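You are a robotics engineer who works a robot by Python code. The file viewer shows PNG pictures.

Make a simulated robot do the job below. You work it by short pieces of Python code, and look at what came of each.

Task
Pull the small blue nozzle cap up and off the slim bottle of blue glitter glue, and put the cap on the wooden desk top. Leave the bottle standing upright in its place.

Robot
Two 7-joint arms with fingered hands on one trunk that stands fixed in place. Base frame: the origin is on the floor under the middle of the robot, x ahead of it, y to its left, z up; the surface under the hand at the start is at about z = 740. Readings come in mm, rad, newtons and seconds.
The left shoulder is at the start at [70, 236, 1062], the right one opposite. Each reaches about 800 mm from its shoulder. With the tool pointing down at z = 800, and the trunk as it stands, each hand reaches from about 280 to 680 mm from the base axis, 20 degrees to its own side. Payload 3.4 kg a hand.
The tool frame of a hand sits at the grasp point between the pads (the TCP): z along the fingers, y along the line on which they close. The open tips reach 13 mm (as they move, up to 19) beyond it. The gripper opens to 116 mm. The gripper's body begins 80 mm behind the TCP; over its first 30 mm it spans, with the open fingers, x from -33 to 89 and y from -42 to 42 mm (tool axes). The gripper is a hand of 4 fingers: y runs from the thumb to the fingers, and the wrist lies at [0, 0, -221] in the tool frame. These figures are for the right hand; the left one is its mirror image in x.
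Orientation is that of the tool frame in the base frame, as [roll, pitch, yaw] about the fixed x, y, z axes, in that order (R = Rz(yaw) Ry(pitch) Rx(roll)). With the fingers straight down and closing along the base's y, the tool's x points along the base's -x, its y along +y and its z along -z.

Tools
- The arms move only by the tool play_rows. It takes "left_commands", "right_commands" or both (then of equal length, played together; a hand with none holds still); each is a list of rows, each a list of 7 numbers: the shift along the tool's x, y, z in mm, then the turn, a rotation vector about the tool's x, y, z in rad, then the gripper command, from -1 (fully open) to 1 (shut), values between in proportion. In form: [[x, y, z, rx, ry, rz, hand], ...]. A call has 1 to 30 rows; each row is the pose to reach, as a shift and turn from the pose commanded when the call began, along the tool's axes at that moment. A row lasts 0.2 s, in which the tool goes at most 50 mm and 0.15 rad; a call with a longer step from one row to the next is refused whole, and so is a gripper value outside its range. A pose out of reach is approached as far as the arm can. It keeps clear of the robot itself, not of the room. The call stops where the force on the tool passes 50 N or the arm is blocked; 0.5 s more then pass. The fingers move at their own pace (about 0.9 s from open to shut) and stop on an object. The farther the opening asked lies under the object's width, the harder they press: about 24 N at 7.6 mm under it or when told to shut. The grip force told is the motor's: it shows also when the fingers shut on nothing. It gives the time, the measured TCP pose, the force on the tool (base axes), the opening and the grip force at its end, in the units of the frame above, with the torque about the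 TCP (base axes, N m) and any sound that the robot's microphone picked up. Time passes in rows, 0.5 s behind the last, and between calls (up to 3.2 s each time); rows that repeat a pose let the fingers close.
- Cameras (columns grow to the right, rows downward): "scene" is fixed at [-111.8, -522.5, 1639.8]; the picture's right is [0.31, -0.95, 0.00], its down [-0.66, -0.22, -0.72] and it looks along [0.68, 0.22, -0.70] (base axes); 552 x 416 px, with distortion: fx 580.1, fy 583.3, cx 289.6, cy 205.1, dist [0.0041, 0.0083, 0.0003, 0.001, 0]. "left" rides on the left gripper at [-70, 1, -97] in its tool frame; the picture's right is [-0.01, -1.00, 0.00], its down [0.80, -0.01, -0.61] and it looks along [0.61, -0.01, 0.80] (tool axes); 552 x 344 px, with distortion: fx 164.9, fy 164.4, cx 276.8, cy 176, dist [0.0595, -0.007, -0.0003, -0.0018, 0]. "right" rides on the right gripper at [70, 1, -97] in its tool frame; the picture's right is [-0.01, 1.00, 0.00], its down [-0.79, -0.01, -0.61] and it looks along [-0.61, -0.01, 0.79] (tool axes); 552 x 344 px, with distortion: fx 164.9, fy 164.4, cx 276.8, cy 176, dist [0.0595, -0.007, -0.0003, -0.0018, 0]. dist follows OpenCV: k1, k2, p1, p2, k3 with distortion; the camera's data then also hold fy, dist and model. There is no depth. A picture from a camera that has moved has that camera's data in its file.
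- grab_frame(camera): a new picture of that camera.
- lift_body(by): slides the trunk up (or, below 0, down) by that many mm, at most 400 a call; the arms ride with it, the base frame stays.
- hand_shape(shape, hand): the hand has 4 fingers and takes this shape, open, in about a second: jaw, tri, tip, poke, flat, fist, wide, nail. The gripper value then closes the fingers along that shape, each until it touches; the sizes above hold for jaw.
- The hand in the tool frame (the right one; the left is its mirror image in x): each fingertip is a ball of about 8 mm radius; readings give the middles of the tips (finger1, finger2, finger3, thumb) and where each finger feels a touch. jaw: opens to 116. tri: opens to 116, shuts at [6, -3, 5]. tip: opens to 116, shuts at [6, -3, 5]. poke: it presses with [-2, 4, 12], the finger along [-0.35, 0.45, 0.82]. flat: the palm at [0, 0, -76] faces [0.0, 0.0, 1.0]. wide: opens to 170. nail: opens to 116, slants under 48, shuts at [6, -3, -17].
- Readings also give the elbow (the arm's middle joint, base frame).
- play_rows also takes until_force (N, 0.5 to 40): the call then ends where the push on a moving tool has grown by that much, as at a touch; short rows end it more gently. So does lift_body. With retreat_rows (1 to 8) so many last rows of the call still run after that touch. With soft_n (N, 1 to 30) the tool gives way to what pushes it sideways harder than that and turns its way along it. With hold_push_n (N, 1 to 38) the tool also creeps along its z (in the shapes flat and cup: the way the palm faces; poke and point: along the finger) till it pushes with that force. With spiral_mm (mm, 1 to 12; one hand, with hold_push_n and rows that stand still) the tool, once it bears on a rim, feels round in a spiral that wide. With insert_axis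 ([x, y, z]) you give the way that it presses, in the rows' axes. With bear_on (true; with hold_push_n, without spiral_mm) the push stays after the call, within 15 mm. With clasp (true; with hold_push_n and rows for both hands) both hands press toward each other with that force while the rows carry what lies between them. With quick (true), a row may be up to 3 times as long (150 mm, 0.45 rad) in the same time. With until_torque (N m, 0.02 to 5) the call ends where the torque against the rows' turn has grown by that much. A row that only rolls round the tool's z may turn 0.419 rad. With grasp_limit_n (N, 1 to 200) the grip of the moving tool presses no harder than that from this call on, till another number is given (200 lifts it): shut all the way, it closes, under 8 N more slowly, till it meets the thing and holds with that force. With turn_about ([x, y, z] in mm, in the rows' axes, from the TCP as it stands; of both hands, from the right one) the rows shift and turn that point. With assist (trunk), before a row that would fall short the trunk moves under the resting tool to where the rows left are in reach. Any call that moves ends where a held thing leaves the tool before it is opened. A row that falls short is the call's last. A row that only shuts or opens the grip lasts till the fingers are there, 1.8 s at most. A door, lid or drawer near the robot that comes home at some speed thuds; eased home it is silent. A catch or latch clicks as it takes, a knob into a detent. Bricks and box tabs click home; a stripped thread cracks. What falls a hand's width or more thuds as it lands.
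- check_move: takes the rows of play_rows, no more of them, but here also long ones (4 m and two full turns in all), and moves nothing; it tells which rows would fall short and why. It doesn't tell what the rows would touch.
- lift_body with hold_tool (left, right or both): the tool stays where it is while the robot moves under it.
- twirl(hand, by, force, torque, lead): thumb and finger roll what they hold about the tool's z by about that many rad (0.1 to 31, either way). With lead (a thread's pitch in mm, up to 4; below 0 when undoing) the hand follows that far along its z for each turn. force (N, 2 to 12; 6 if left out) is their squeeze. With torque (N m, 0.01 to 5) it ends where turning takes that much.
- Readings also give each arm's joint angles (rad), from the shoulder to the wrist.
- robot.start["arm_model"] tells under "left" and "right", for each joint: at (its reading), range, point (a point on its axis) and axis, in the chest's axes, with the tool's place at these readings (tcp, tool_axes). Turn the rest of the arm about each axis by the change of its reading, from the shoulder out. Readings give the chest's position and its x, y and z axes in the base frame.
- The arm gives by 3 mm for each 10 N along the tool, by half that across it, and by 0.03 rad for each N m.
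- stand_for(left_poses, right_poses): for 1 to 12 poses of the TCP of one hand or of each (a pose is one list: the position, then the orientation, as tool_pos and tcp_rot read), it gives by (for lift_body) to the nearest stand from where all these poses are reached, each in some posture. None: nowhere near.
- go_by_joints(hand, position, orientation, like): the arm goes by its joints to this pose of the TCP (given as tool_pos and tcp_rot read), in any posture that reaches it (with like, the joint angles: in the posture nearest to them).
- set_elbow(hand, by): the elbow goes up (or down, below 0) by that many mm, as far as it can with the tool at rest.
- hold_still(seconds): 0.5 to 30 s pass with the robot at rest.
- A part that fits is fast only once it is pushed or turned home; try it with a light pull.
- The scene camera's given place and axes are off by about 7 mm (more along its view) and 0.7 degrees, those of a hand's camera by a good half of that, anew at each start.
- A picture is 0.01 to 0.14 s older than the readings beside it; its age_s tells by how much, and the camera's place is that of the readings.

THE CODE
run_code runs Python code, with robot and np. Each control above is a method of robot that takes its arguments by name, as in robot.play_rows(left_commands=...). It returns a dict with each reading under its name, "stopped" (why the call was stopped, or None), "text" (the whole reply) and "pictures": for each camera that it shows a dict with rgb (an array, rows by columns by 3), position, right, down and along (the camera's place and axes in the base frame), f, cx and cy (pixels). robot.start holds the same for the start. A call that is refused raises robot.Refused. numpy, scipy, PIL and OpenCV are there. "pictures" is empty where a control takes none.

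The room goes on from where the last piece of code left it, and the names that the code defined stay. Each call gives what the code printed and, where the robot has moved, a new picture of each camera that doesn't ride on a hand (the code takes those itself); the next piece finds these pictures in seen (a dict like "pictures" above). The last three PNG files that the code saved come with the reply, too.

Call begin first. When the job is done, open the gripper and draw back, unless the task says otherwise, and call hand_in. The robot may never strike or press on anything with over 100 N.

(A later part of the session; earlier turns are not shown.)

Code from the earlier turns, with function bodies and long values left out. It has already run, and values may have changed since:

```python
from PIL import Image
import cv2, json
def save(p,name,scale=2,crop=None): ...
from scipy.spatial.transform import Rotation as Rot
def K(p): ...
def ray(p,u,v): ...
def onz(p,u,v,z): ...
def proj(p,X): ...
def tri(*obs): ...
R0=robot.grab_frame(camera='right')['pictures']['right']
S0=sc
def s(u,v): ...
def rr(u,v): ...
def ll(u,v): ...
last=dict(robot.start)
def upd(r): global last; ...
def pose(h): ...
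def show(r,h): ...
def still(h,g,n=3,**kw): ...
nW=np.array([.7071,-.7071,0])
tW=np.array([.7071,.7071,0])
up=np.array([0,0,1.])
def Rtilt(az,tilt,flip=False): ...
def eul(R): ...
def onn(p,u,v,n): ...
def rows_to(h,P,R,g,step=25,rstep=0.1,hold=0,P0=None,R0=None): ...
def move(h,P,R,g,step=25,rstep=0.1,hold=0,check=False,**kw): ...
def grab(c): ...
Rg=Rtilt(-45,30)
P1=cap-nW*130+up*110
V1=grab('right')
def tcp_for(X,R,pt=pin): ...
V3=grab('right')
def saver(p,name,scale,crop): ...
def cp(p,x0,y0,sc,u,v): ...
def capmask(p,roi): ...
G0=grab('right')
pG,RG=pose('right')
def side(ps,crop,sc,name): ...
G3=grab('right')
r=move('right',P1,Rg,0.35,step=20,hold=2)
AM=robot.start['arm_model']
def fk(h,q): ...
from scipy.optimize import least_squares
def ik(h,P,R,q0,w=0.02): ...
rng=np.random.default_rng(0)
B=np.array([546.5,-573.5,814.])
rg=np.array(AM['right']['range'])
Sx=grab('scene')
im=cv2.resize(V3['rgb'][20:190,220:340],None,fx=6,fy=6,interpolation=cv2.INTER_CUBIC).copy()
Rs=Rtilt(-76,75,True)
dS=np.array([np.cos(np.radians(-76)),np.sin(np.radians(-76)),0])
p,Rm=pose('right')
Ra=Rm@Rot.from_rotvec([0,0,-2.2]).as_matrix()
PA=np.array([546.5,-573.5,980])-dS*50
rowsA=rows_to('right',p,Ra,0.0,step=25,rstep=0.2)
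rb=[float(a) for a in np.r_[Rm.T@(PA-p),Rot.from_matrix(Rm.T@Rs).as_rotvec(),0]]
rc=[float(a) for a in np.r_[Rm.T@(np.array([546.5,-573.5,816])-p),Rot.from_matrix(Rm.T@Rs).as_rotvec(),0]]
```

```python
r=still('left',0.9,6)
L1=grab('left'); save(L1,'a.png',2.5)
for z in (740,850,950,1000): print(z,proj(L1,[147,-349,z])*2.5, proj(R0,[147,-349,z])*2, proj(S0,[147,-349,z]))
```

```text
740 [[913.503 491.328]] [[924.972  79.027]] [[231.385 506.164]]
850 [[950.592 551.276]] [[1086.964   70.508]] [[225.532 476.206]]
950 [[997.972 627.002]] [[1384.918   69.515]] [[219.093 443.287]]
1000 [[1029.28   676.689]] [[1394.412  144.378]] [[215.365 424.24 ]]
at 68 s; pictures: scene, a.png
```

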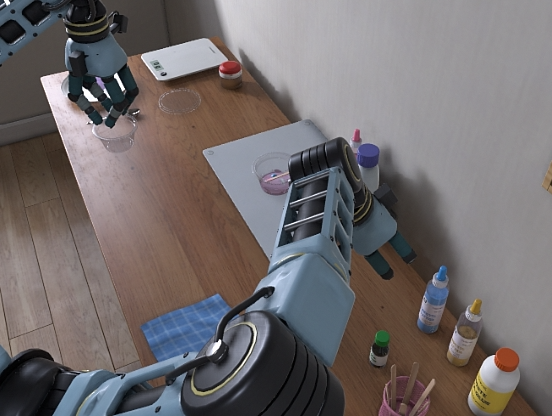

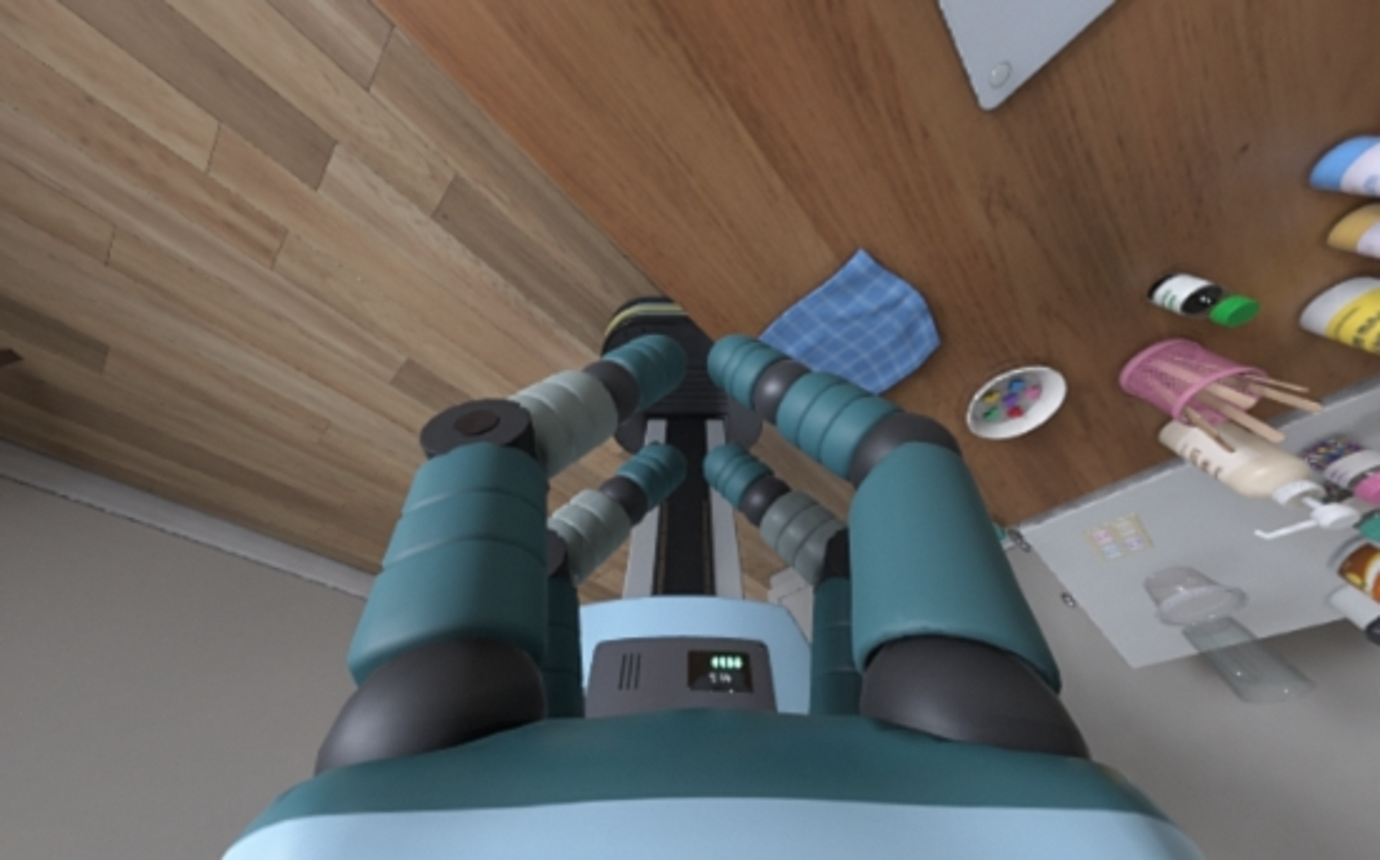

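```python
def track(h,poses,q0,label=''):
    rg=np.array(AM[h]['range']);mid=rg.mean(1);half=(rg[:,1]-rg[:,0])/2
    q=np.array(q0,float);print(label)
    for P,R in poses:
        qp=q.copy()
        def f(x):
            p,Rm,_=fk(h,x); m=np.minimum(x-rg[:,0],rg[:,1]-x)
            return np.r_[(p-P)/100,Rot.from_matrix(Rm@R.T).as_rotvec(),0.01*(x-qp),0.03*np.maximum(0,0.5-m)]
        s_=least_squares(f,np.clip(q,rg[:,0]+1e-3,rg[:,1]-1e-3),bounds=(rg[:,0],rg[:,1]));q=s_.x
        print(np.round(q,2),'e %.3f'%np.linalg.norm(s_.fun[:6]),'margin %.2f'%np.minimum(q-rg[:,0],rg[:,1]-q).min(),np.round(fk(h,q)[2][3]))
    return q
Bg=np.array([546.5,-573.5,816.]); W=np.array([510,-50,840.])
path=[(Bg,Rs),(Bg+up*100,Rs),(Bg+up*100-nW*80,Rs)]
for f_ in np.linspace(0.2,1,5):
    path.append(((Bg+up*100-nW*80)*(1-f_)+(W+up*60)*f_,Rtilt(-76+f_*116,75,True)))
path.append((W,Rtilt(40,75,True)))
track('right',path,[1.2,1.03,-1.7,1.43,0.1,-1.59,-2.65],'q5~0')
track('right',path,[1.7,.9,-2.4,1.43,-2.7,1.56,.7],'q5~-pi')
track('right',[(P+up*120,R) for P,R in path],[-1,2.4,.6,1.43,-2.5,1.56,.7],'current branch trunk -120')
```

```text
q5~0
[ 1.38  0.98 -1.9   1.38  0.3  -1.6  -2.62] e 0.000 margin 0.39 [ 240. -449. 1019.]
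[ 1.78  1.06 -2.11  1.55  0.43 -1.66 -2.74] e 0.000 margin 0.26 [ 225. -463. 1078.]
[ 1.84  1.14 -2.17  1.89  0.44 -1.9  -2.64] e 0.000 margin 0.11 [ 206. -475. 1082.]
[ 1.83  1.19 -2.18  2.22  0.24 -1.82 -2.7 ] e 0.000 margin 0.19 [ 193. -482. 1077.]
[ 1.79  1.21 -2.19  2.42  0.04 -1.65 -2.78] e 0.000 margin 0.10 [ 190. -484. 1071.]
[ 1.79  1.19 -2.22  2.49 -0.11 -1.36 -2.85] e 0.001 margin 0.02 [ 194. -482. 1070.]
[ 1.84  1.11 -2.27  2.44 -0.21 -1.   -2.85] e 0.001 margin 0.07 [ 213. -471. 1081.]
[ 1.86  0.93 -2.26  2.26 -0.37 -0.61 -2.71] e 0.000 margin 0.25 [ 250. -441. 1096.]
[ 1.62  0.9  -2.2   2.16 -0.59 -0.64 -2.64] e 0.000 margin 0.36 [ 260. -435. 1052.]
q5~-pi
[ 1.61  0.91 -2.26  1.38 -2.66  1.54  0.66] e 0.000 margin 0.20 [ 257. -438. 1050.]
[ 1.86  1.03 -2.23  1.55 -2.66  1.64  0.44] e 0.000 margin 0.20 [ 229. -460. 1089.]
[ 1.92  1.11 -2.27  1.89 -2.66  1.88  0.54] e 0.000 margin 0.13 [ 209. -472. 1092.]
[ 1.94  1.16 -2.3   2.22 -2.86  1.81  0.49] e 0.001 margin 0.00 [ 197. -478. 1090.]
[ 2.18  0.98 -2.57  2.4  -2.86  1.64  0.59] e 0.056 margin 0.00 [ 219. -455. 1136.]
[ 2.25  0.85 -2.57  2.47 -2.86  1.41  0.56] e 0.150 margin 0.00 [ 236. -431. 1164.]
[-0.2  -0.29 -0.04  2.44 -2.86  1.03 -2.08] e 0.025 margin 0.00 [  48. -158.  798.]
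[ 0.    0.05 -0.19  2.26 -2.55  1.04 -1.98] e 0.000 margin 0.25 [ 100. -246.  787.]
[-0.1   0.09 -0.21  2.16 -2.47  0.85 -2.11] e 0.000 margin 0.36 [  71. -256.  786.]
current branch trunk -120
[-0.96  2.3   0.45  1.57 -2.39  1.52  0.59] e 0.000 margin 0.20 [ 241. -433. 1150.]
[-0.75  2.24  0.52  1.59 -2.37  1.58  0.34] e 0.000 margin 0.33 [ 211. -442. 1176.]
[-0.55  2.23  0.41  1.93 -2.3   1.77  0.48] e 0.000 margin 0.24 [ 186. -445. 1197.]
[-0.42  2.19  0.4   2.27 -2.41  1.66  0.47] e 0.000 margin 0.24 [ 163. -452. 1204.]
[-0.37  2.15  0.44  2.48 -2.55  1.48  0.4 ] e 0.001 margin 0.03 [ 153. -459. 1200.]
[-0.5   2.1   0.64  2.51 -2.55  1.25  0.24] e 0.092 margin 0.00 [ 164. -463. 1185.]
[-0.69  2.03  0.77  2.51 -2.78  0.89  0.13] e 0.007 margin 0.00 [ 175. -473. 1155.]
[-0.95  2.13  0.99  2.33 -2.83  0.49  0.02] e 0.002 margin 0.04 [ 215. -455. 1145.]
[-1.15  2.14  1.05  2.31 -2.86  0.51 -0.06] e 0.085 margin 0.00 [ 229. -454. 1116.]
at 68 s; pictures: none, as the robot has not moved
```

```python
def Rr(az): return Rtilt(az,75,True)
W=np.array([530,-60,840.])
path=[(Bg,Rs),(Bg+up*60,Rs),(np.array([545,-500,890.]),Rr(-66)),(np.array([560,-400,890.]),Rr(-45)),(np.array([570,-280,890.]),Rr(-20)),(np.array([555,-160,890.]),Rr(3)),(W+up*30,Rr(18)),(W,Rr(18))]
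for dz in (0,60,100):
    track('right',[(P-up*dz,R) for P,R in path],[1.2,1.03,-1.7,1.43,0.1,-1.59,-2.65],'q5~0 trunk +%d'%dz)
    Rl=Rtilt(10,12)
    track('left',[(tcp_for(W+up*(72+e-dz),Rl),Rl) for e in (100,50,0)]+[(tcp_for([520,40,755-dz],Rl),Rl)],last['left_joint angles'],'left')
print(onz(*s(692,470),745))
```

```text
q5~0 trunk +0
[ 1.38  0.98 -1.9   1.38  0.3  -1.6  -2.62] e 0.000 margin 0.39 [ 240. -449. 1019.]
[ 1.66  1.03 -2.09  1.5   0.4  -1.63 -2.66] e 0.000 margin 0.34 [ 234. -458. 1061.]
[ 1.75  1.05 -2.14  1.77  0.36 -1.71 -2.65] e 0.000 margin 0.30 [ 229. -461. 1073.]
[ 1.76  1.04 -2.16  2.02  0.21 -1.63 -2.68] e 0.000 margin 0.32 [ 230. -460. 1075.]
[ 1.78  0.98 -2.19  2.17  0.06 -1.44 -2.73] e 0.000 margin 0.28 [ 242. -450. 1079.]
[ 1.8   0.87 -2.23  2.25 -0.06 -1.24 -2.73] e 0.000 margin 0.26 [ 264. -430. 1088.]
[ 1.75  0.66 -2.23  2.22 -0.15 -1.18 -2.68] e 0.000 margin 0.29 [ 300. -386. 1084.]
[ 1.64  0.65 -2.23  2.16 -0.24 -1.18 -2.66] e 0.000 margin 0.34 [ 303. -383. 1060.]
left
[ 2.02 -0.16 -1.7   0.79 -1.31  1.65 -0.46] e 0.000 margin 0.24 [ 311.  164. 1172.]
[ 1.96 -0.1  -1.75  0.94 -1.33  1.55 -0.38] e 0.000 margin 0.30 [ 322.  179. 1157.]
[ 1.85 -0.07 -1.74  1.02 -1.43  1.49 -0.32] e 0.000 margin 0.33 [ 332.  188. 1131.]
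[ 1.66  0.27 -1.94  1.43 -1.65  1.19 -0.2 ] e 0.000 margin 0.63 [ 341.  283. 1074.]
q5~0 trunk +60
[ 1.17  0.89 -1.78  1.21  0.22 -1.53 -2.56] e 0.000 margin 0.45 [ 248. -430.  980.]
[ 1.43  0.97 -1.97  1.38  0.33 -1.59 -2.59] e 0.000 margin 0.41 [ 243. -447. 1025.]
[ 1.55  0.99 -2.09  1.67  0.3  -1.67 -2.55] e 0.000 margin 0.33 [ 241. -452. 1043.]
[ 1.56  0.98 -2.12  1.91  0.11 -1.61 -2.59] e 0.000 margin 0.40 [ 242. -451. 1043.]
[ 1.56  0.93 -2.15  2.06 -0.09 -1.44 -2.65] e 0.000 margin 0.35 [ 253. -442. 1043.]
[ 1.57  0.83 -2.19  2.14 -0.24 -1.26 -2.68] e 0.000 margin 0.32 [ 272. -423. 1044.]
[ 1.52  0.64 -2.2   2.09 -0.33 -1.18 -2.66] e 0.000 margin 0.34 [ 302. -381. 1032.]
[ 1.42  0.62 -2.19  2.02 -0.41 -1.17 -2.64] e 0.000 margin 0.36 [ 301. -377. 1009.]
left
[ 1.89 -0.09 -1.67  0.96 -1.43  1.58 -0.36] e 0.000 margin 0.31 [ 328.  183. 1143.]
[ 1.8  -0.06 -1.69  1.03 -1.51  1.51 -0.31] e 0.000 margin 0.34 [ 336.  190. 1118.]
[ 1.69 -0.05 -1.7   1.07 -1.6   1.45 -0.27] e 0.000 margin 0.35 [ 341.  194. 1090.]
[ 1.48  0.25 -1.89  1.34 -1.8   1.16 -0.2 ] e 0.000 margin 0.65 [ 340.  277. 1026.]
q5~0 trunk +100
[ 1.06  0.8  -1.72  1.05  0.17 -1.47 -2.52] e 0.000 margin 0.48 [ 253. -412.  953.]
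[ 1.25  0.92 -1.84  1.27  0.26 -1.55 -2.57] e 0.000 margin 0.43 [ 246. -437.  995.]
[ 1.37  0.96 -1.97  1.58  0.22 -1.65 -2.53] e 0.000 margin 0.36 [ 244. -444. 1013.]
[ 1.42  0.94 -2.08  1.82  0.05 -1.59 -2.53] e 0.000 margin 0.42 [ 248. -442. 1020.]
[ 1.43  0.89 -2.12  1.97 -0.17 -1.43 -2.6 ] e 0.000 margin 0.41 [ 258. -433. 1018.]
[ 1.43  0.8  -2.16  2.04 -0.34 -1.25 -2.64] e 0.000 margin 0.36 [ 274. -416. 1016.]
[ 1.38  0.62 -2.17  1.99 -0.44 -1.16 -2.64] e 0.000 margin 0.36 [ 299. -376. 1000.]
[ 1.28  0.6  -2.16  1.9  -0.51 -1.15 -2.61] e 0.000 margin 0.39 [ 296. -370.  977.]
left
[ 1.8  -0.06 -1.65  1.02 -1.53  1.54 -0.31] e 0.000 margin 0.34 [ 335.  190. 1119.]
[ 1.7  -0.05 -1.67  1.06 -1.61  1.48 -0.28] e 0.000 margin 0.35 [ 341.  194. 1092.]
[ 1.59 -0.05 -1.69  1.07 -1.7   1.42 -0.26] e 0.000 margin 0.35 [ 342.  194. 1063.]
[ 1.37  0.22 -1.87  1.26 -1.89  1.13 -0.22] e 0.000 margin 0.62 [336. 270. 997.]
[ 803.682 -192.597  745.   ]
at 68 s; pictures: none, as the robot has not moved
```

```python
r=move('right',[430,-400,1080],Rg,0.35,step=25,hold=1)
qn=np.array(r['right_joint angles']);print(qn)
PT=np.array([540,-380,1040.]);RT=Rr(-35)
qT=track('right',[(PT,RT)],[1.9,1.04,-2.16,2.02,0.21,-1.63,-2.68])
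for f_ in np.linspace(0,1,11):
    p,Rm,pts=fk('right',qn*(1-f_)+qT*f_); print(round(f_,1),np.round(p),'n',round(p@nW),'elbow',np.round(pts[3]),'wrist',np.round(pts[5]))
```

```text
right stop None pos [ 431.3 -399.1 1081.8] err [1.3 0.9 1.8] rerr [-0.001 -0.004  0.   ] F [0.4, -0.6, -0.1] None w 37.3 gf 0.0 elbow [63.4, -423.5, 1260.2]
[ 0.171  2.353  0.18   2.    -1.22   1.368  2.838]

[ 2.4   1.2  -2.34  2.27  0.48 -1.51 -3.  ] e 0.001 margin 0.00 [ 164. -483. 1136.]
0.0 [ 429. -397. 1084.] n 584 elbow [  65. -426. 1260.] wrist [ 350. -318. 1275.]
0.1 [ 446. -382. 1074.] n 585 elbow [  32. -451. 1228.] wrist [ 327. -379. 1260.]
0.2 [ 470. -360. 1090.] n 587 elbow [  14. -473. 1188.] wrist [ 311. -422. 1232.]
0.3 [ 494. -348. 1124.] n 595 elbow [  11. -490. 1148.] wrist [ 308. -443. 1196.]
0.4 [ 517. -348. 1157.] n 611 elbow [  21. -502. 1111.] wrist [ 316. -442. 1161.]
0.5 [ 539. -355. 1174.] n 632 elbow [  44. -508. 1084.] wrist [ 332. -423. 1134.]
0.6 [ 562. -357. 1169.] n 650 elbow [  73. -510. 1069.] wrist [ 349. -390. 1116.]
0.7 [ 581. -352. 1143.] n 660 elbow [ 105. -508. 1068.] wrist [ 363. -350. 1106.]
0.8 [ 588. -345. 1105.] n 660 elbow [ 133. -503. 1080.] wrist [ 369. -311. 1102.]
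0.9 [ 575. -351. 1066.] n 655 elbow [ 154. -494. 1104.] wrist [ 369. -278. 1100.]
1.0 [ 540. -380. 1040.] n 651 elbow [ 164. -483. 1136.] wrist [ 365. -257. 1097.]
at 69 s; pictures: scene
```

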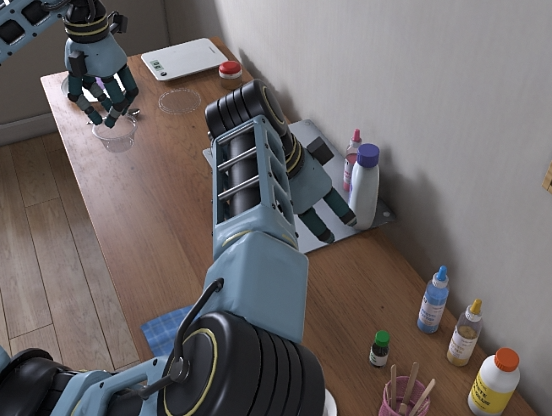

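```python
r=upd(robot.lift_body(by=50)); print(r['stopped'],r['chest position'],r['right_tool_pos'],r['left_tool_pos'])
qn=np.array(r['right_joint angles'])
PT=np.array([545,-400,970.]);RT=Rr(-45)
qT=track('right',[(PT,RT)],[1.8,1.04,-2.16,2.02,0.21,-1.63,-2.68])
ps=np.array([fk('right',qn*(1-f_)+qT*f_)[0] for f_ in np.linspace(0,1,21)]); print(ps[:,2].min(),(ps@nW).max())
assert ps[:,2].min()>950 and (ps@nW).max()<720
r=upd(robot.go_by_joints(hand='right',position=PT.tolist(),orientation=eul(RT),like=qT.tolist())); show(r,'right')
V4=grab('right'); save(V4,'a.png',2)
```

```text
None [2.7, -1.7, 1111.3] [431.6, -401.3, 1131.4] [521.2, -10.2, 1150.8]

[ 1.86  1.1  -2.18  2.12  0.25 -1.66 -2.74] e 0.000 margin 0.27 [ 214. -469. 1137.]
969.9940445910609 703.0179969244053
stopped None t 75.7
   right_tool_pos [545.3, -399.5, 969.5]
   right_tcp_rot [3.131, -1.306, -0.778]
   right_ft_force [0.1, 0.5, -0.3]
   right_wrist_torque [0.0, 0.02, -0.01]
   right_gripper_width 37.2
   right_finger_force 0.0
   right_shape jaw
   right_fingertips [[18.8, 27.2, 4.9], [-18.7, 27.2, 4.7], [-19.1, -27.3, 4.4], [19.0, -27.0, 5.1]]
   right_joint angles [1.789, 1.121, -2.093, 2.124, 0.223, -1.681, -2.772]
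   right_elbow [209.8, -472.2, 1127.1]
at 76 s; pictures: scene, a.png
```

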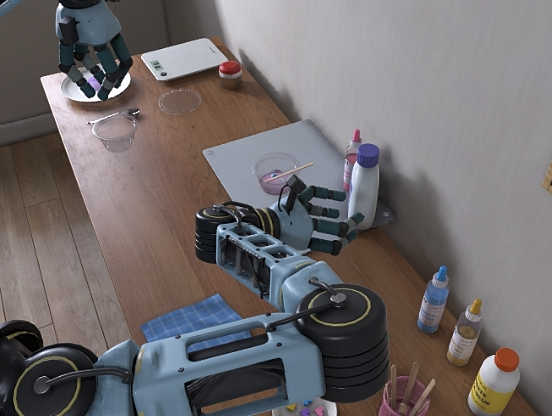

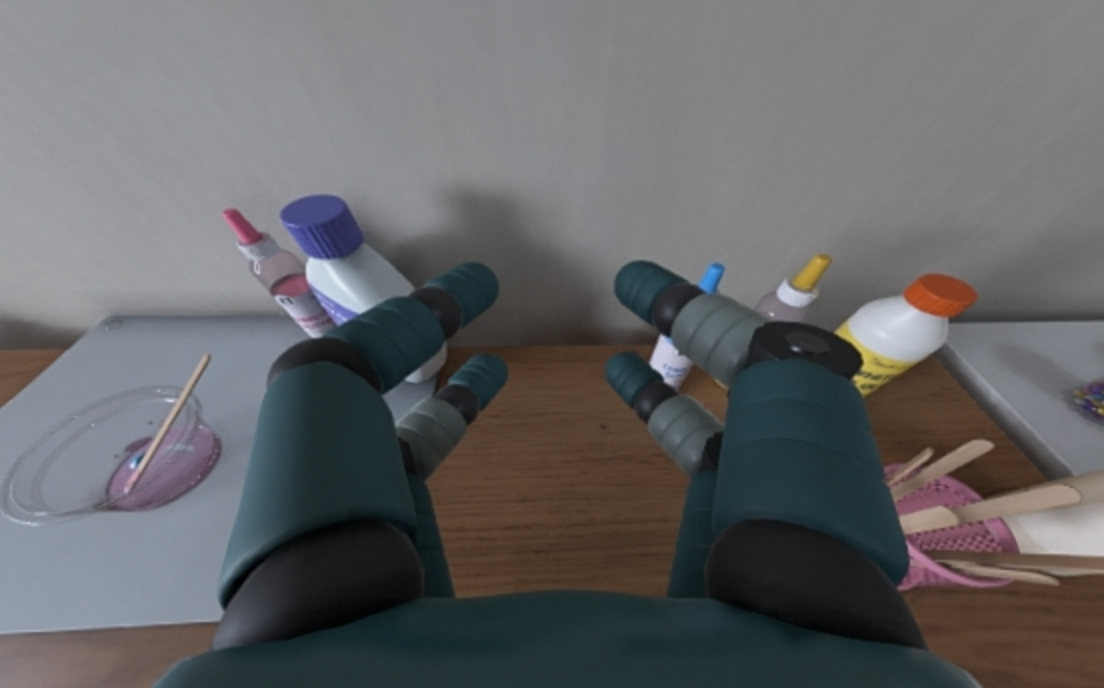

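```python
p,Rm=pose('right')
def ontoolx(V,u,v,x):
    o,d=ray(V,u,v);o=Rm.T@(o-p);d=Rm.T@d;return o+d*(x-o[0])/d[0]
for u,v,x in ((862,360,29),(750,345,29),(268,375,19),(220,600,19),(908,570,19),(330,333,19)): print(ontoolx(V4,u/2,v/2,x))
def chk(h,poses,g=0):
    p,Rm=pose(h)
    rows=[[float(a) for a in np.r_[Rm.T@(np.array(P)-p),Rot.from_matrix(Rm.T@R).as_rotvec(),g]] for P,R in poses]
    print(robot.check_move(**{h+'_commands':rows})['text'])
Rs=Rr(-78); dS=np.array([np.cos(np.radians(-78)),np.sin(np.radians(-78)),0])
chk('right',[(Bg-dS*60+up*80,Rs),(Bg,Rs)]+path[1:])
r=move('right',Bg-dS*60+up*85,Rs,0.0,step=15,rstep=0.06,hold=2); print(r['right_joint angles'])
V5=grab('right'); save(V5,'a.png',2.5)
```

```text
[ 29.     59.312 -45.343]
[ 29.     41.19  -40.237]
[ 19.    -64.903 -37.268]
[ 19.    -41.27  -80.203]
[ 19.     47.152 -77.084]
[ 19.    -60.487 -20.016]
every row is in reach
right fingertips at the last pose, as now bent (base frame): [[547.0, -83.0, 858.0], [538.0, -86.0, 821.0], [521.0, -35.0, 821.0], [530.0, -32.0, 857.0]]
right stop None pos [ 534.5 -515.   900.8] err [ 0.475 -0.189 -0.2  ] rerr [ 0.003 -0.001  0.002] F [-0.2, -0.1, 0.7] [0.34, -0.42, -0.55] w 57.8 gf 0.1 elbow [253.0, -441.6, 1100.4]
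[1.587, 0.93, -2.07, 1.573, 0.452, -1.805, -2.543]
at 78 s; pictures: scene, a.png
```

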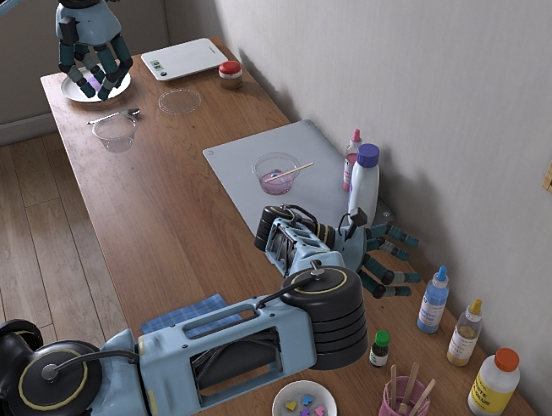

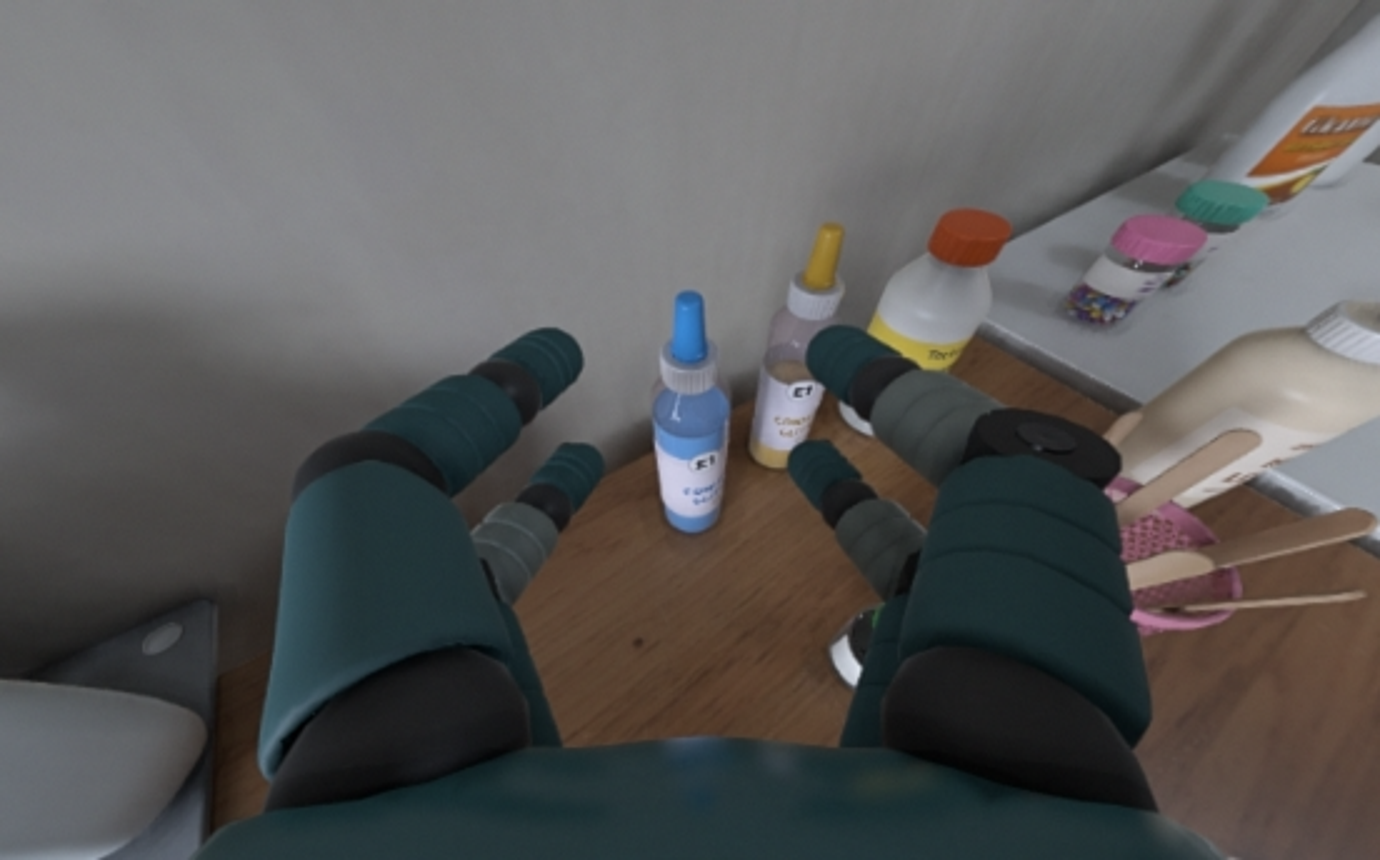

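```python
T=tri(cp(V5,0,0,2.5,689,296),cp(V4,0,0,2,718,267),cp(G3,220,0,6,363,950)); print(T)
r=move('right',Bg-dS*30+up*30,Rs,-0.05,step=6,hold=2,until_force=4)
V6=grab('right'); save(V6,'a.png',2.5)
print(tri(cp(V5,0,0,2.5,689,296),cp(G3,220,0,6,363,950)), proj(V6,T[0])*2.5)
```

```text
(array([ 548.112, -571.275,  904.504]), [1.4, 1.7, 3.0])
right stop None pos [ 540.8 -543.6  847.3] err [0.537 0.556 1.3  ] rerr [-0.006 -0.002  0.002] F [-0.6, -0.5, 0.5] [-0.13, -0.1, -0.15] w 60.6 gf 0.1 elbow [262.3, -432.1, 1076.7]
(array([ 548.602, -571.334,  903.425]), [2.1, 2.1]) [[681.013 160.897]]
at 81 s; pictures: scene, a.png
```

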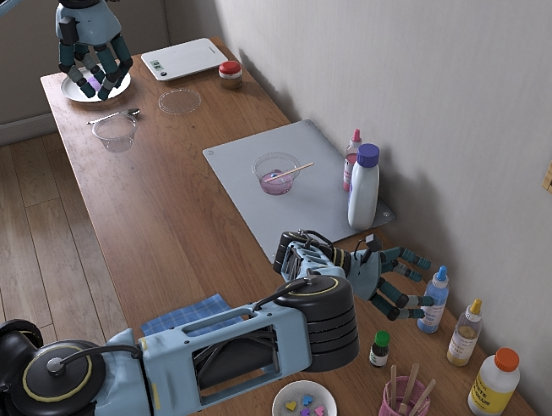

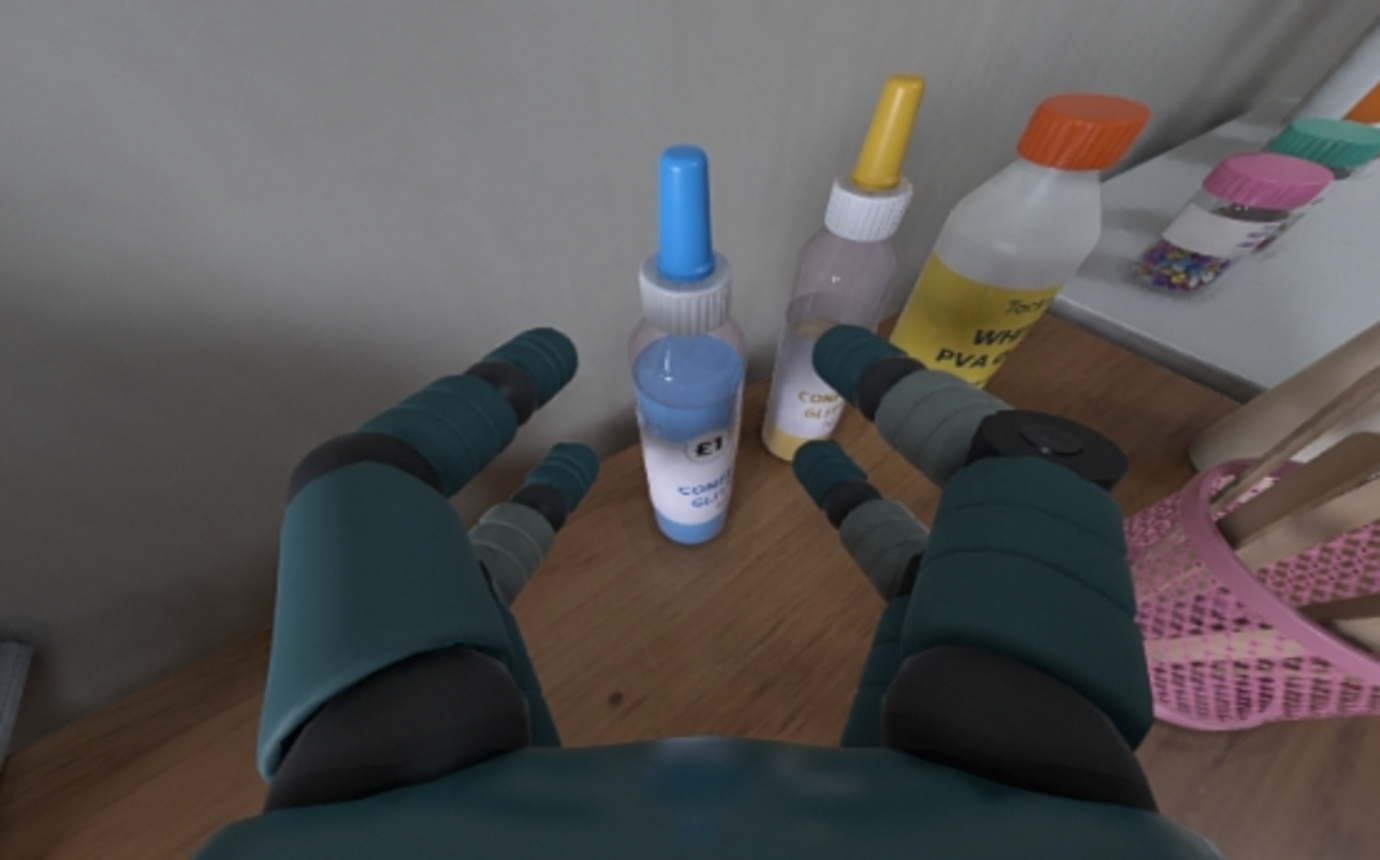

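```python
print(onz(*cp(V6,0,0,2.5,691,544),740)+dS*18.5, onz(*cp(V5,0,0,2.5,693,532),740)+dS*18.5)
print(tri(cp(V5,0,0,2.5,689,296),cp(V6,0,0,2.5,683,151)), tri(cp(V5,0,0,2.5,689,352),cp(V6,0,0,2.5,686,270)))
Bc=np.array([549.0,-572.3,814.])
mid=np.array([0,0,4.5])
r=move('right',tcp_for(Bc,Rs,mid),Rs,-0.05,step=4,hold=2,until_force=3)
V7=grab('right'); save(V7,'a.png',2.5)
save(grab('scene'),'b.png',6,(340,220,510,390))
```

```text
[ 548.461 -572.455  740.   ] [ 549.512 -573.846  740.   ]
(array([ 547.968, -570.315,  906.743]), [0.4, 0.4]) (array([ 548.772, -572.678,  878.761]), [0.7, 0.7])
right stop None pos [ 546.2 -567.7  815.5] err [-1.896  0.348  0.335] rerr [ 0.004  0.003 -0.001] F [0.6, -1.2, 0.6] [0.09, -0.15, -0.41] w 60.6 gf 0.1 elbow [265.1, -419.7, 1060.6]
at 84 s; pictures: scene, a.png, b.png
```

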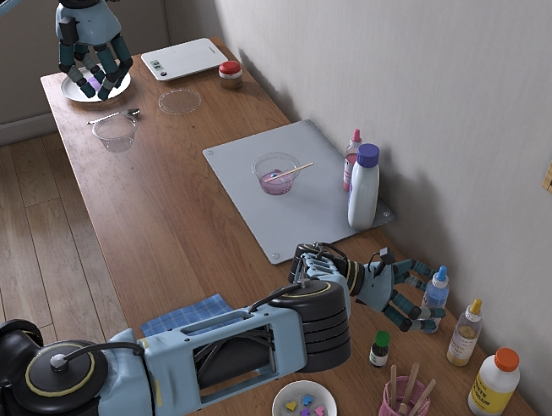

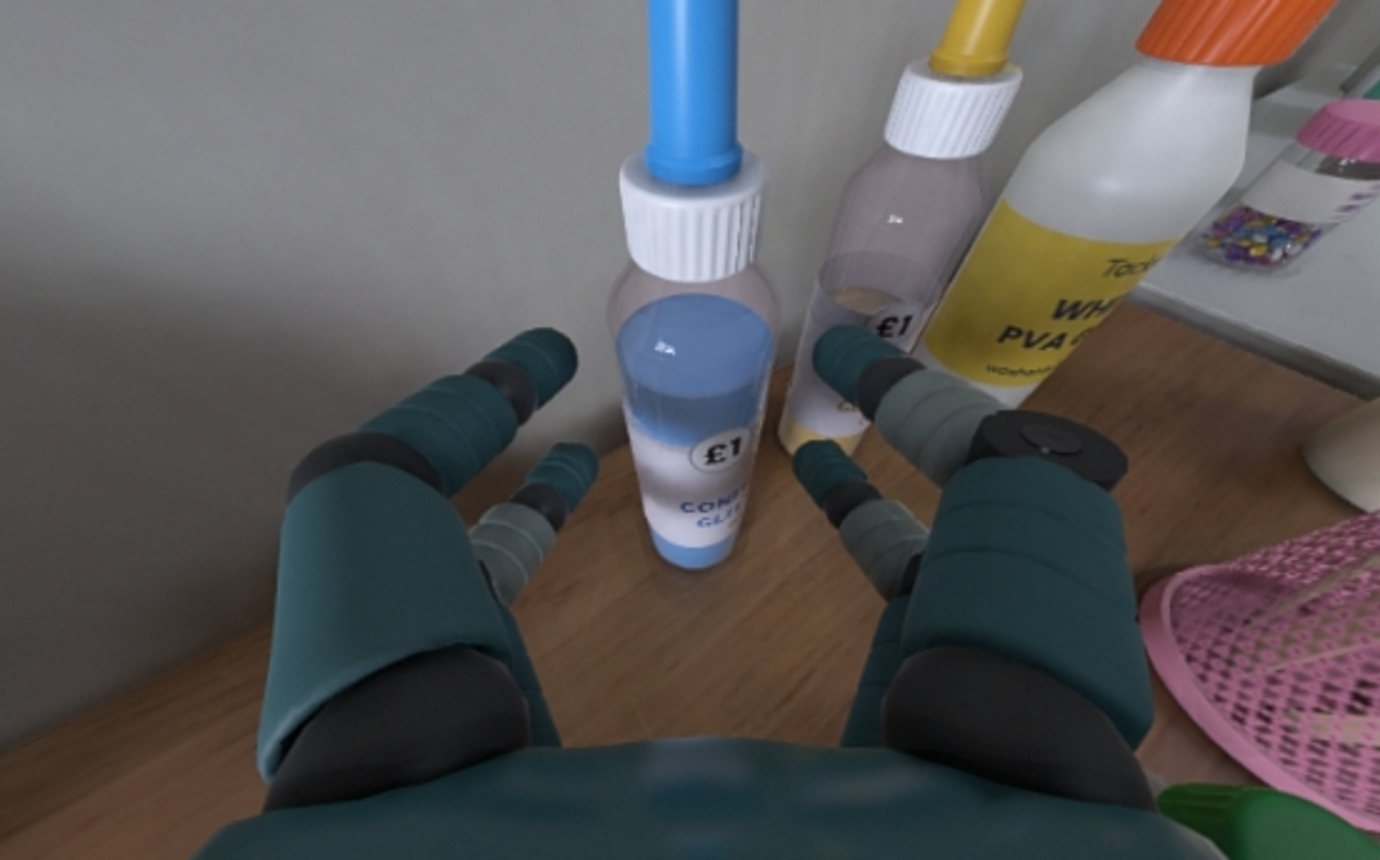

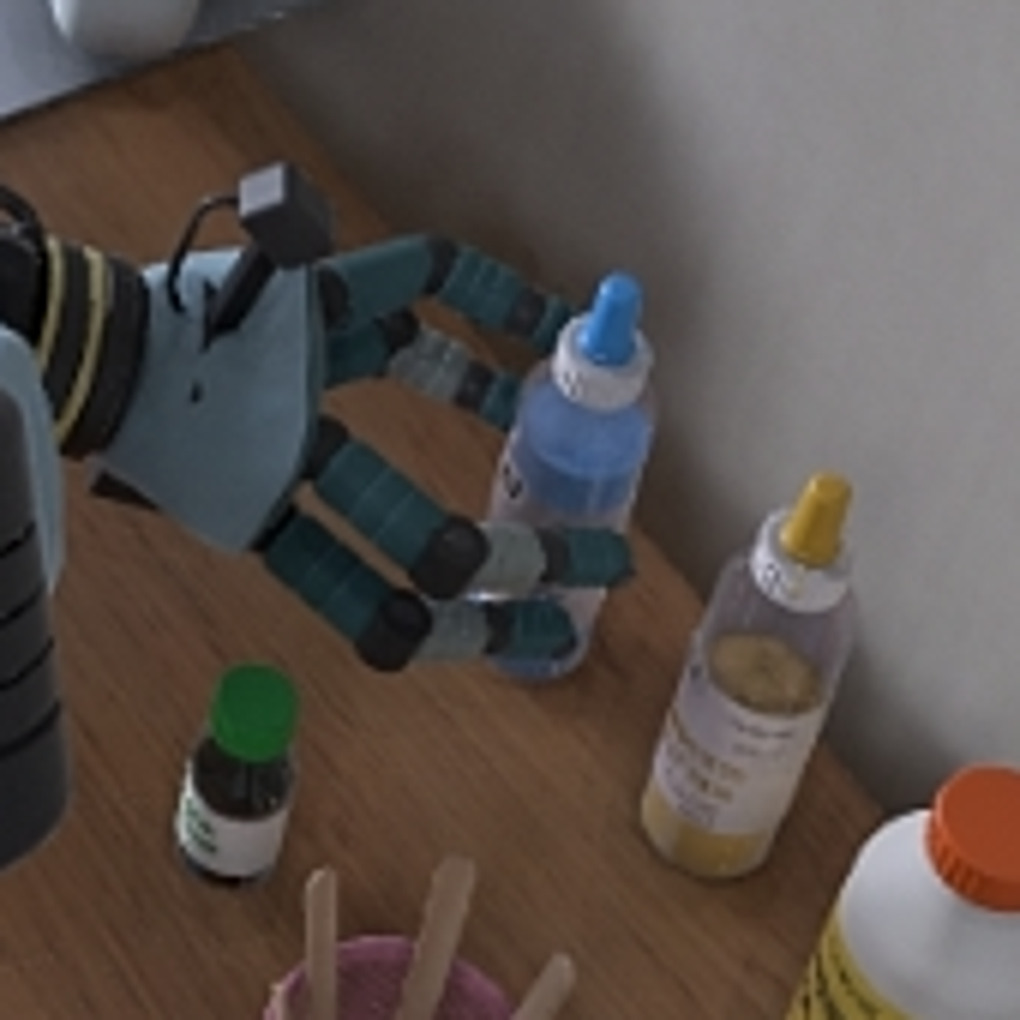

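```python
r=upd(robot.play_rows(right_commands=[[0,0,0,0,0,0,g] for g in (0.05,0.13,0.2,0.26,0.32,0.38,0.45,0.55,0.6,0.6,0.6)],grasp_limit_n=15)); show(r,'right')
r=upd(robot.hold_still(seconds=1)); show(r,'right')
pB,RB=pose('right')
V8=grab('right'); side([V7,V8],(190,0,370,260),3.5,'a.png')
```

```text
stopped None t 87.2
   right_tool_pos [546.1, -567.8, 815.4]
   right_tcp_rot [3.138, -1.304, -1.361]
   right_ft_force [0.5, 1.5, 0.6]
   right_mean force [0.01, 0.17, 0.23]
   right_wrist_torque [0.08, 0.0, 0.01]
   right_gripper_width 34.6
   right_finger_force 14.7
   right_shape jaw
   right_fingertips [[19.3, 22.4, 3.8], [-19.3, 21.8, 3.8], [-19.5, -23.2, 4.1], [19.2, -24.4, 3.2]]
   right_touch [[18.5, 16.5, 3.0], [-18.7, 17.1, 6.0], [-18.5, -17.9, 5.1], [17.7, -19.3, 1.8]]
   right_joint angles [1.375, 0.833, -2.084, 1.22, 0.426, -1.543, -2.459]
   right_elbow [264.7, -421.9, 1059.4]
stopped None t 88.2
   right_tool_pos [546.1, -567.8, 815.4]
   right_tcp_rot [3.138, -1.304, -1.361]
   right_ft_force [-0.2, 0.9, 1.8]
   right_mean force [0.07, 0.63, 0.45]
   right_wrist_torque [0.06, 0.02, -0.01]
   right_gripper_width 34.6
   right_finger_force 14.9
   right_shape jaw
   right_fingertips [[19.3, 22.4, 3.8], [-19.3, 21.8, 3.8], [-19.5, -23.2, 4.1], [19.2, -24.4, 3.2]]
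   right_touch [[17.9, 17.2, 3.4], [-17.7, 17.0, 6.0], [-18.6, -18.2, 4.9], [18.5, -19.5, 2.3]]
   right_joint angles [1.375, 0.833, -2.084, 1.22, 0.426, -1.543, -2.459]
   right_elbow [264.7, -421.9, 1059.4]
at 88 s; pictures: scene, a.png
```

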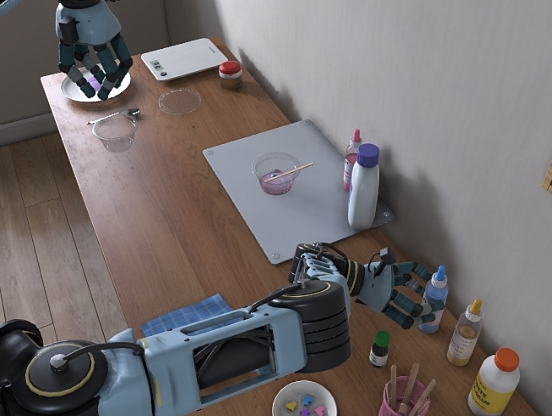

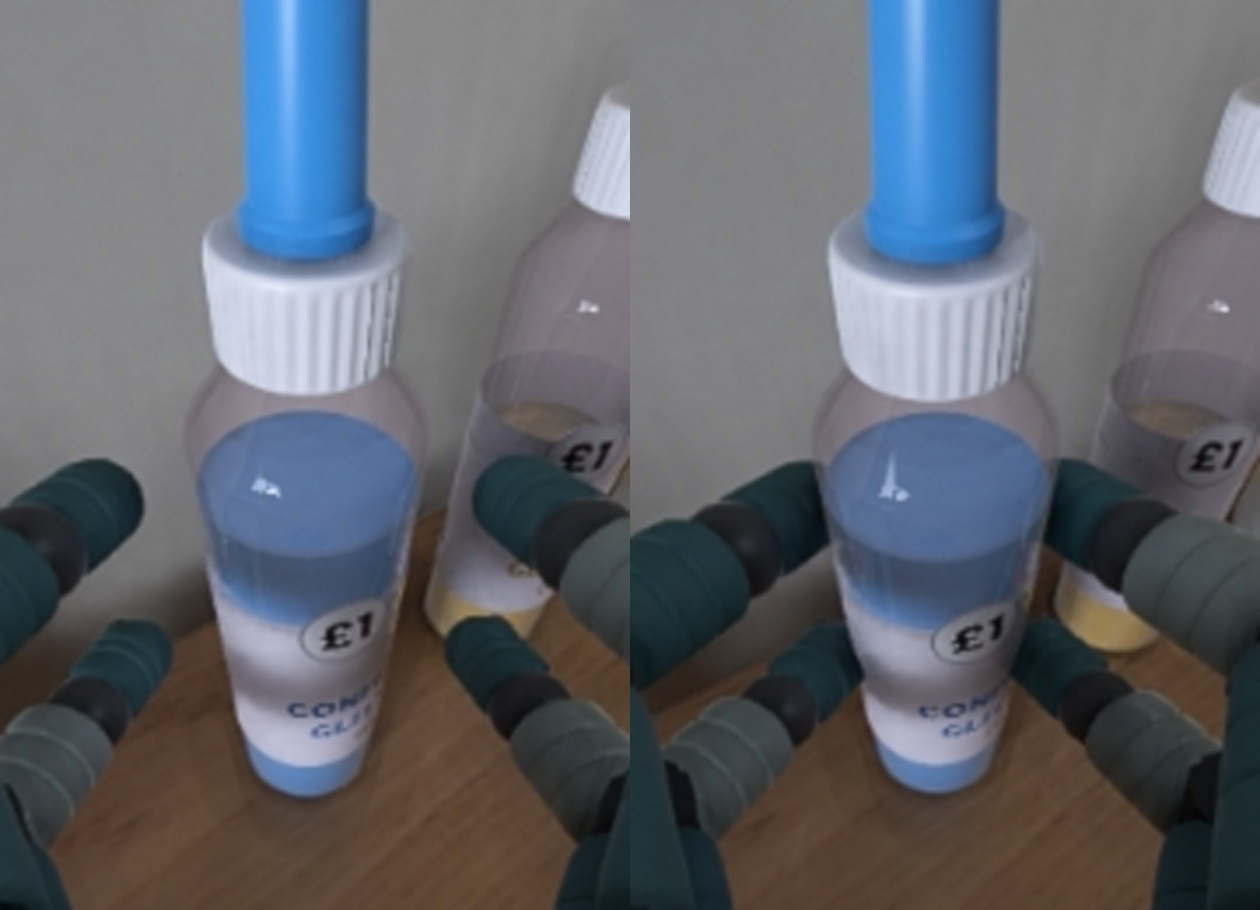

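```python
GB=0.6
r=move('right',pB+up*15,RB,GB,step=3)
r=move('right',pB+up*80,RB,GB,step=9,hold=4)
V9=grab('right'); side([V8,V9],(190,0,370,260),3.5,'a.png')
```

```text
right stop None pos [ 548.3 -569.1  828.3] err [ 2.2 -1.3 -2.1] rerr [-0.     0.001 -0.001] F [-0.3, 0.2, -2.0] None w 34.3 gf 14.8 elbow [262.7, -427.2, 1067.7]
   right_touch [[18.1, 16.6, 2.1], [-18.1, 16.4, 5.1], [-17.8, -17.9, 5.0], [17.9, -18.1, 1.5]]
right stop None pos [ 546.2 -567.6  895.5] err [0.1 0.2 0.1] rerr [-0.002  0.    -0.001] F [0.4, -1.0, -1.2] [-0.38, 0.14, -1.11] w 34.3 gf 14.7 elbow [248.1, -447.2, 1100.3]
   right_touch [[17.7, 16.9, 1.9], [-18.5, 15.5, 5.6], [-18.8, -17.8, 4.9], [17.5, -17.8, 2.2]]
at 92 s; pictures: scene, a.png
```

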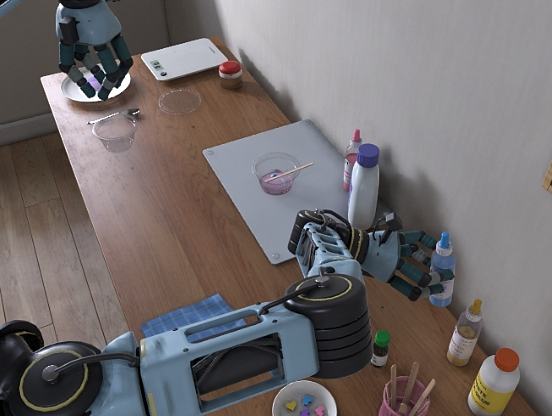

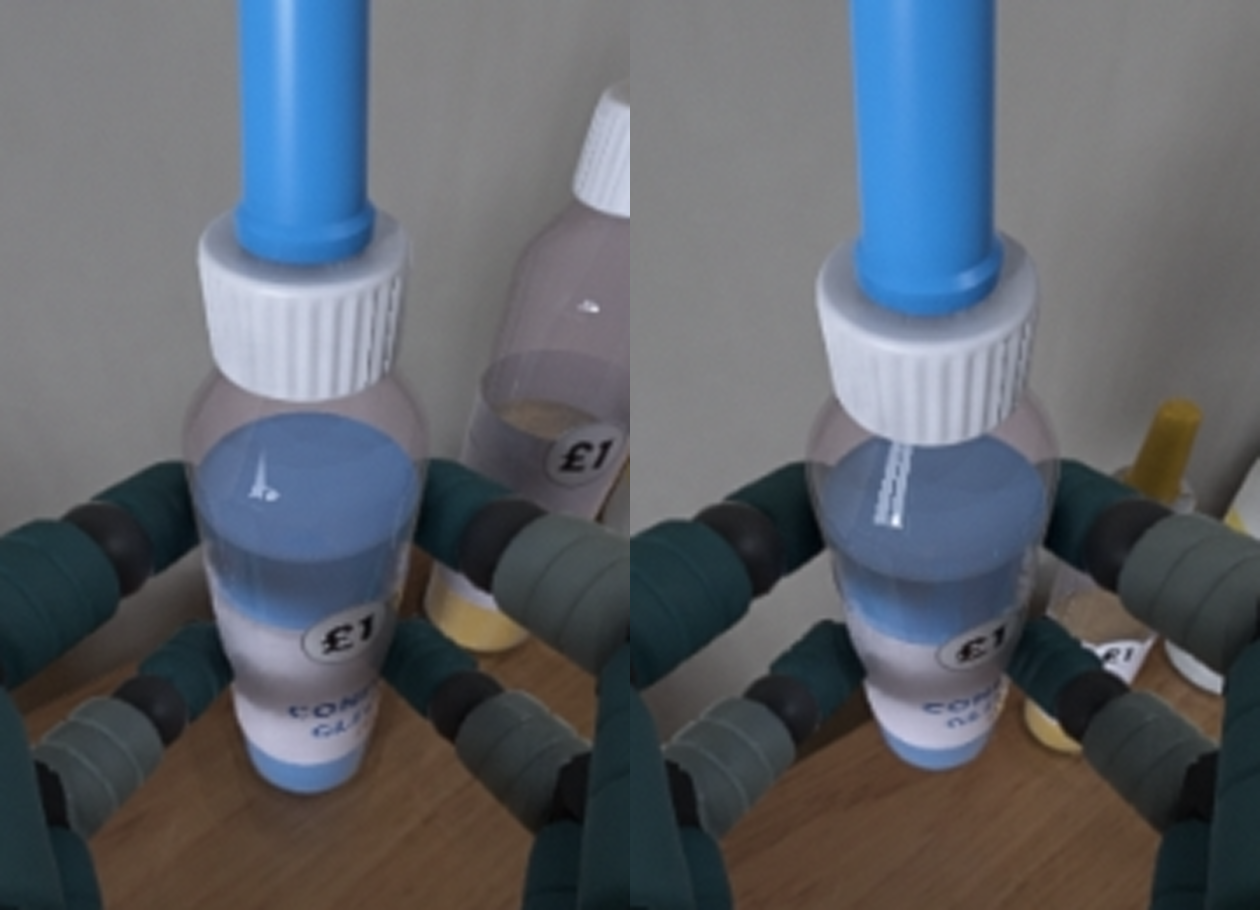

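```python
r=upd(robot.hold_still(seconds=0.5)); print(r['time'],r['right_gripper_width'],r['right_touch'])
V10=grab('right'); side([V8,V9,V10],(220,0,340,260),3.5,'a.png')
```

```text
92.5 34.3 [[18.4, 15.9, 1.8], [-18.1, 15.7, 4.9], [-17.9, -17.9, 5.2], [18.0, -18.0, 2.8]]
at 93 s; pictures: scene, a.png
```

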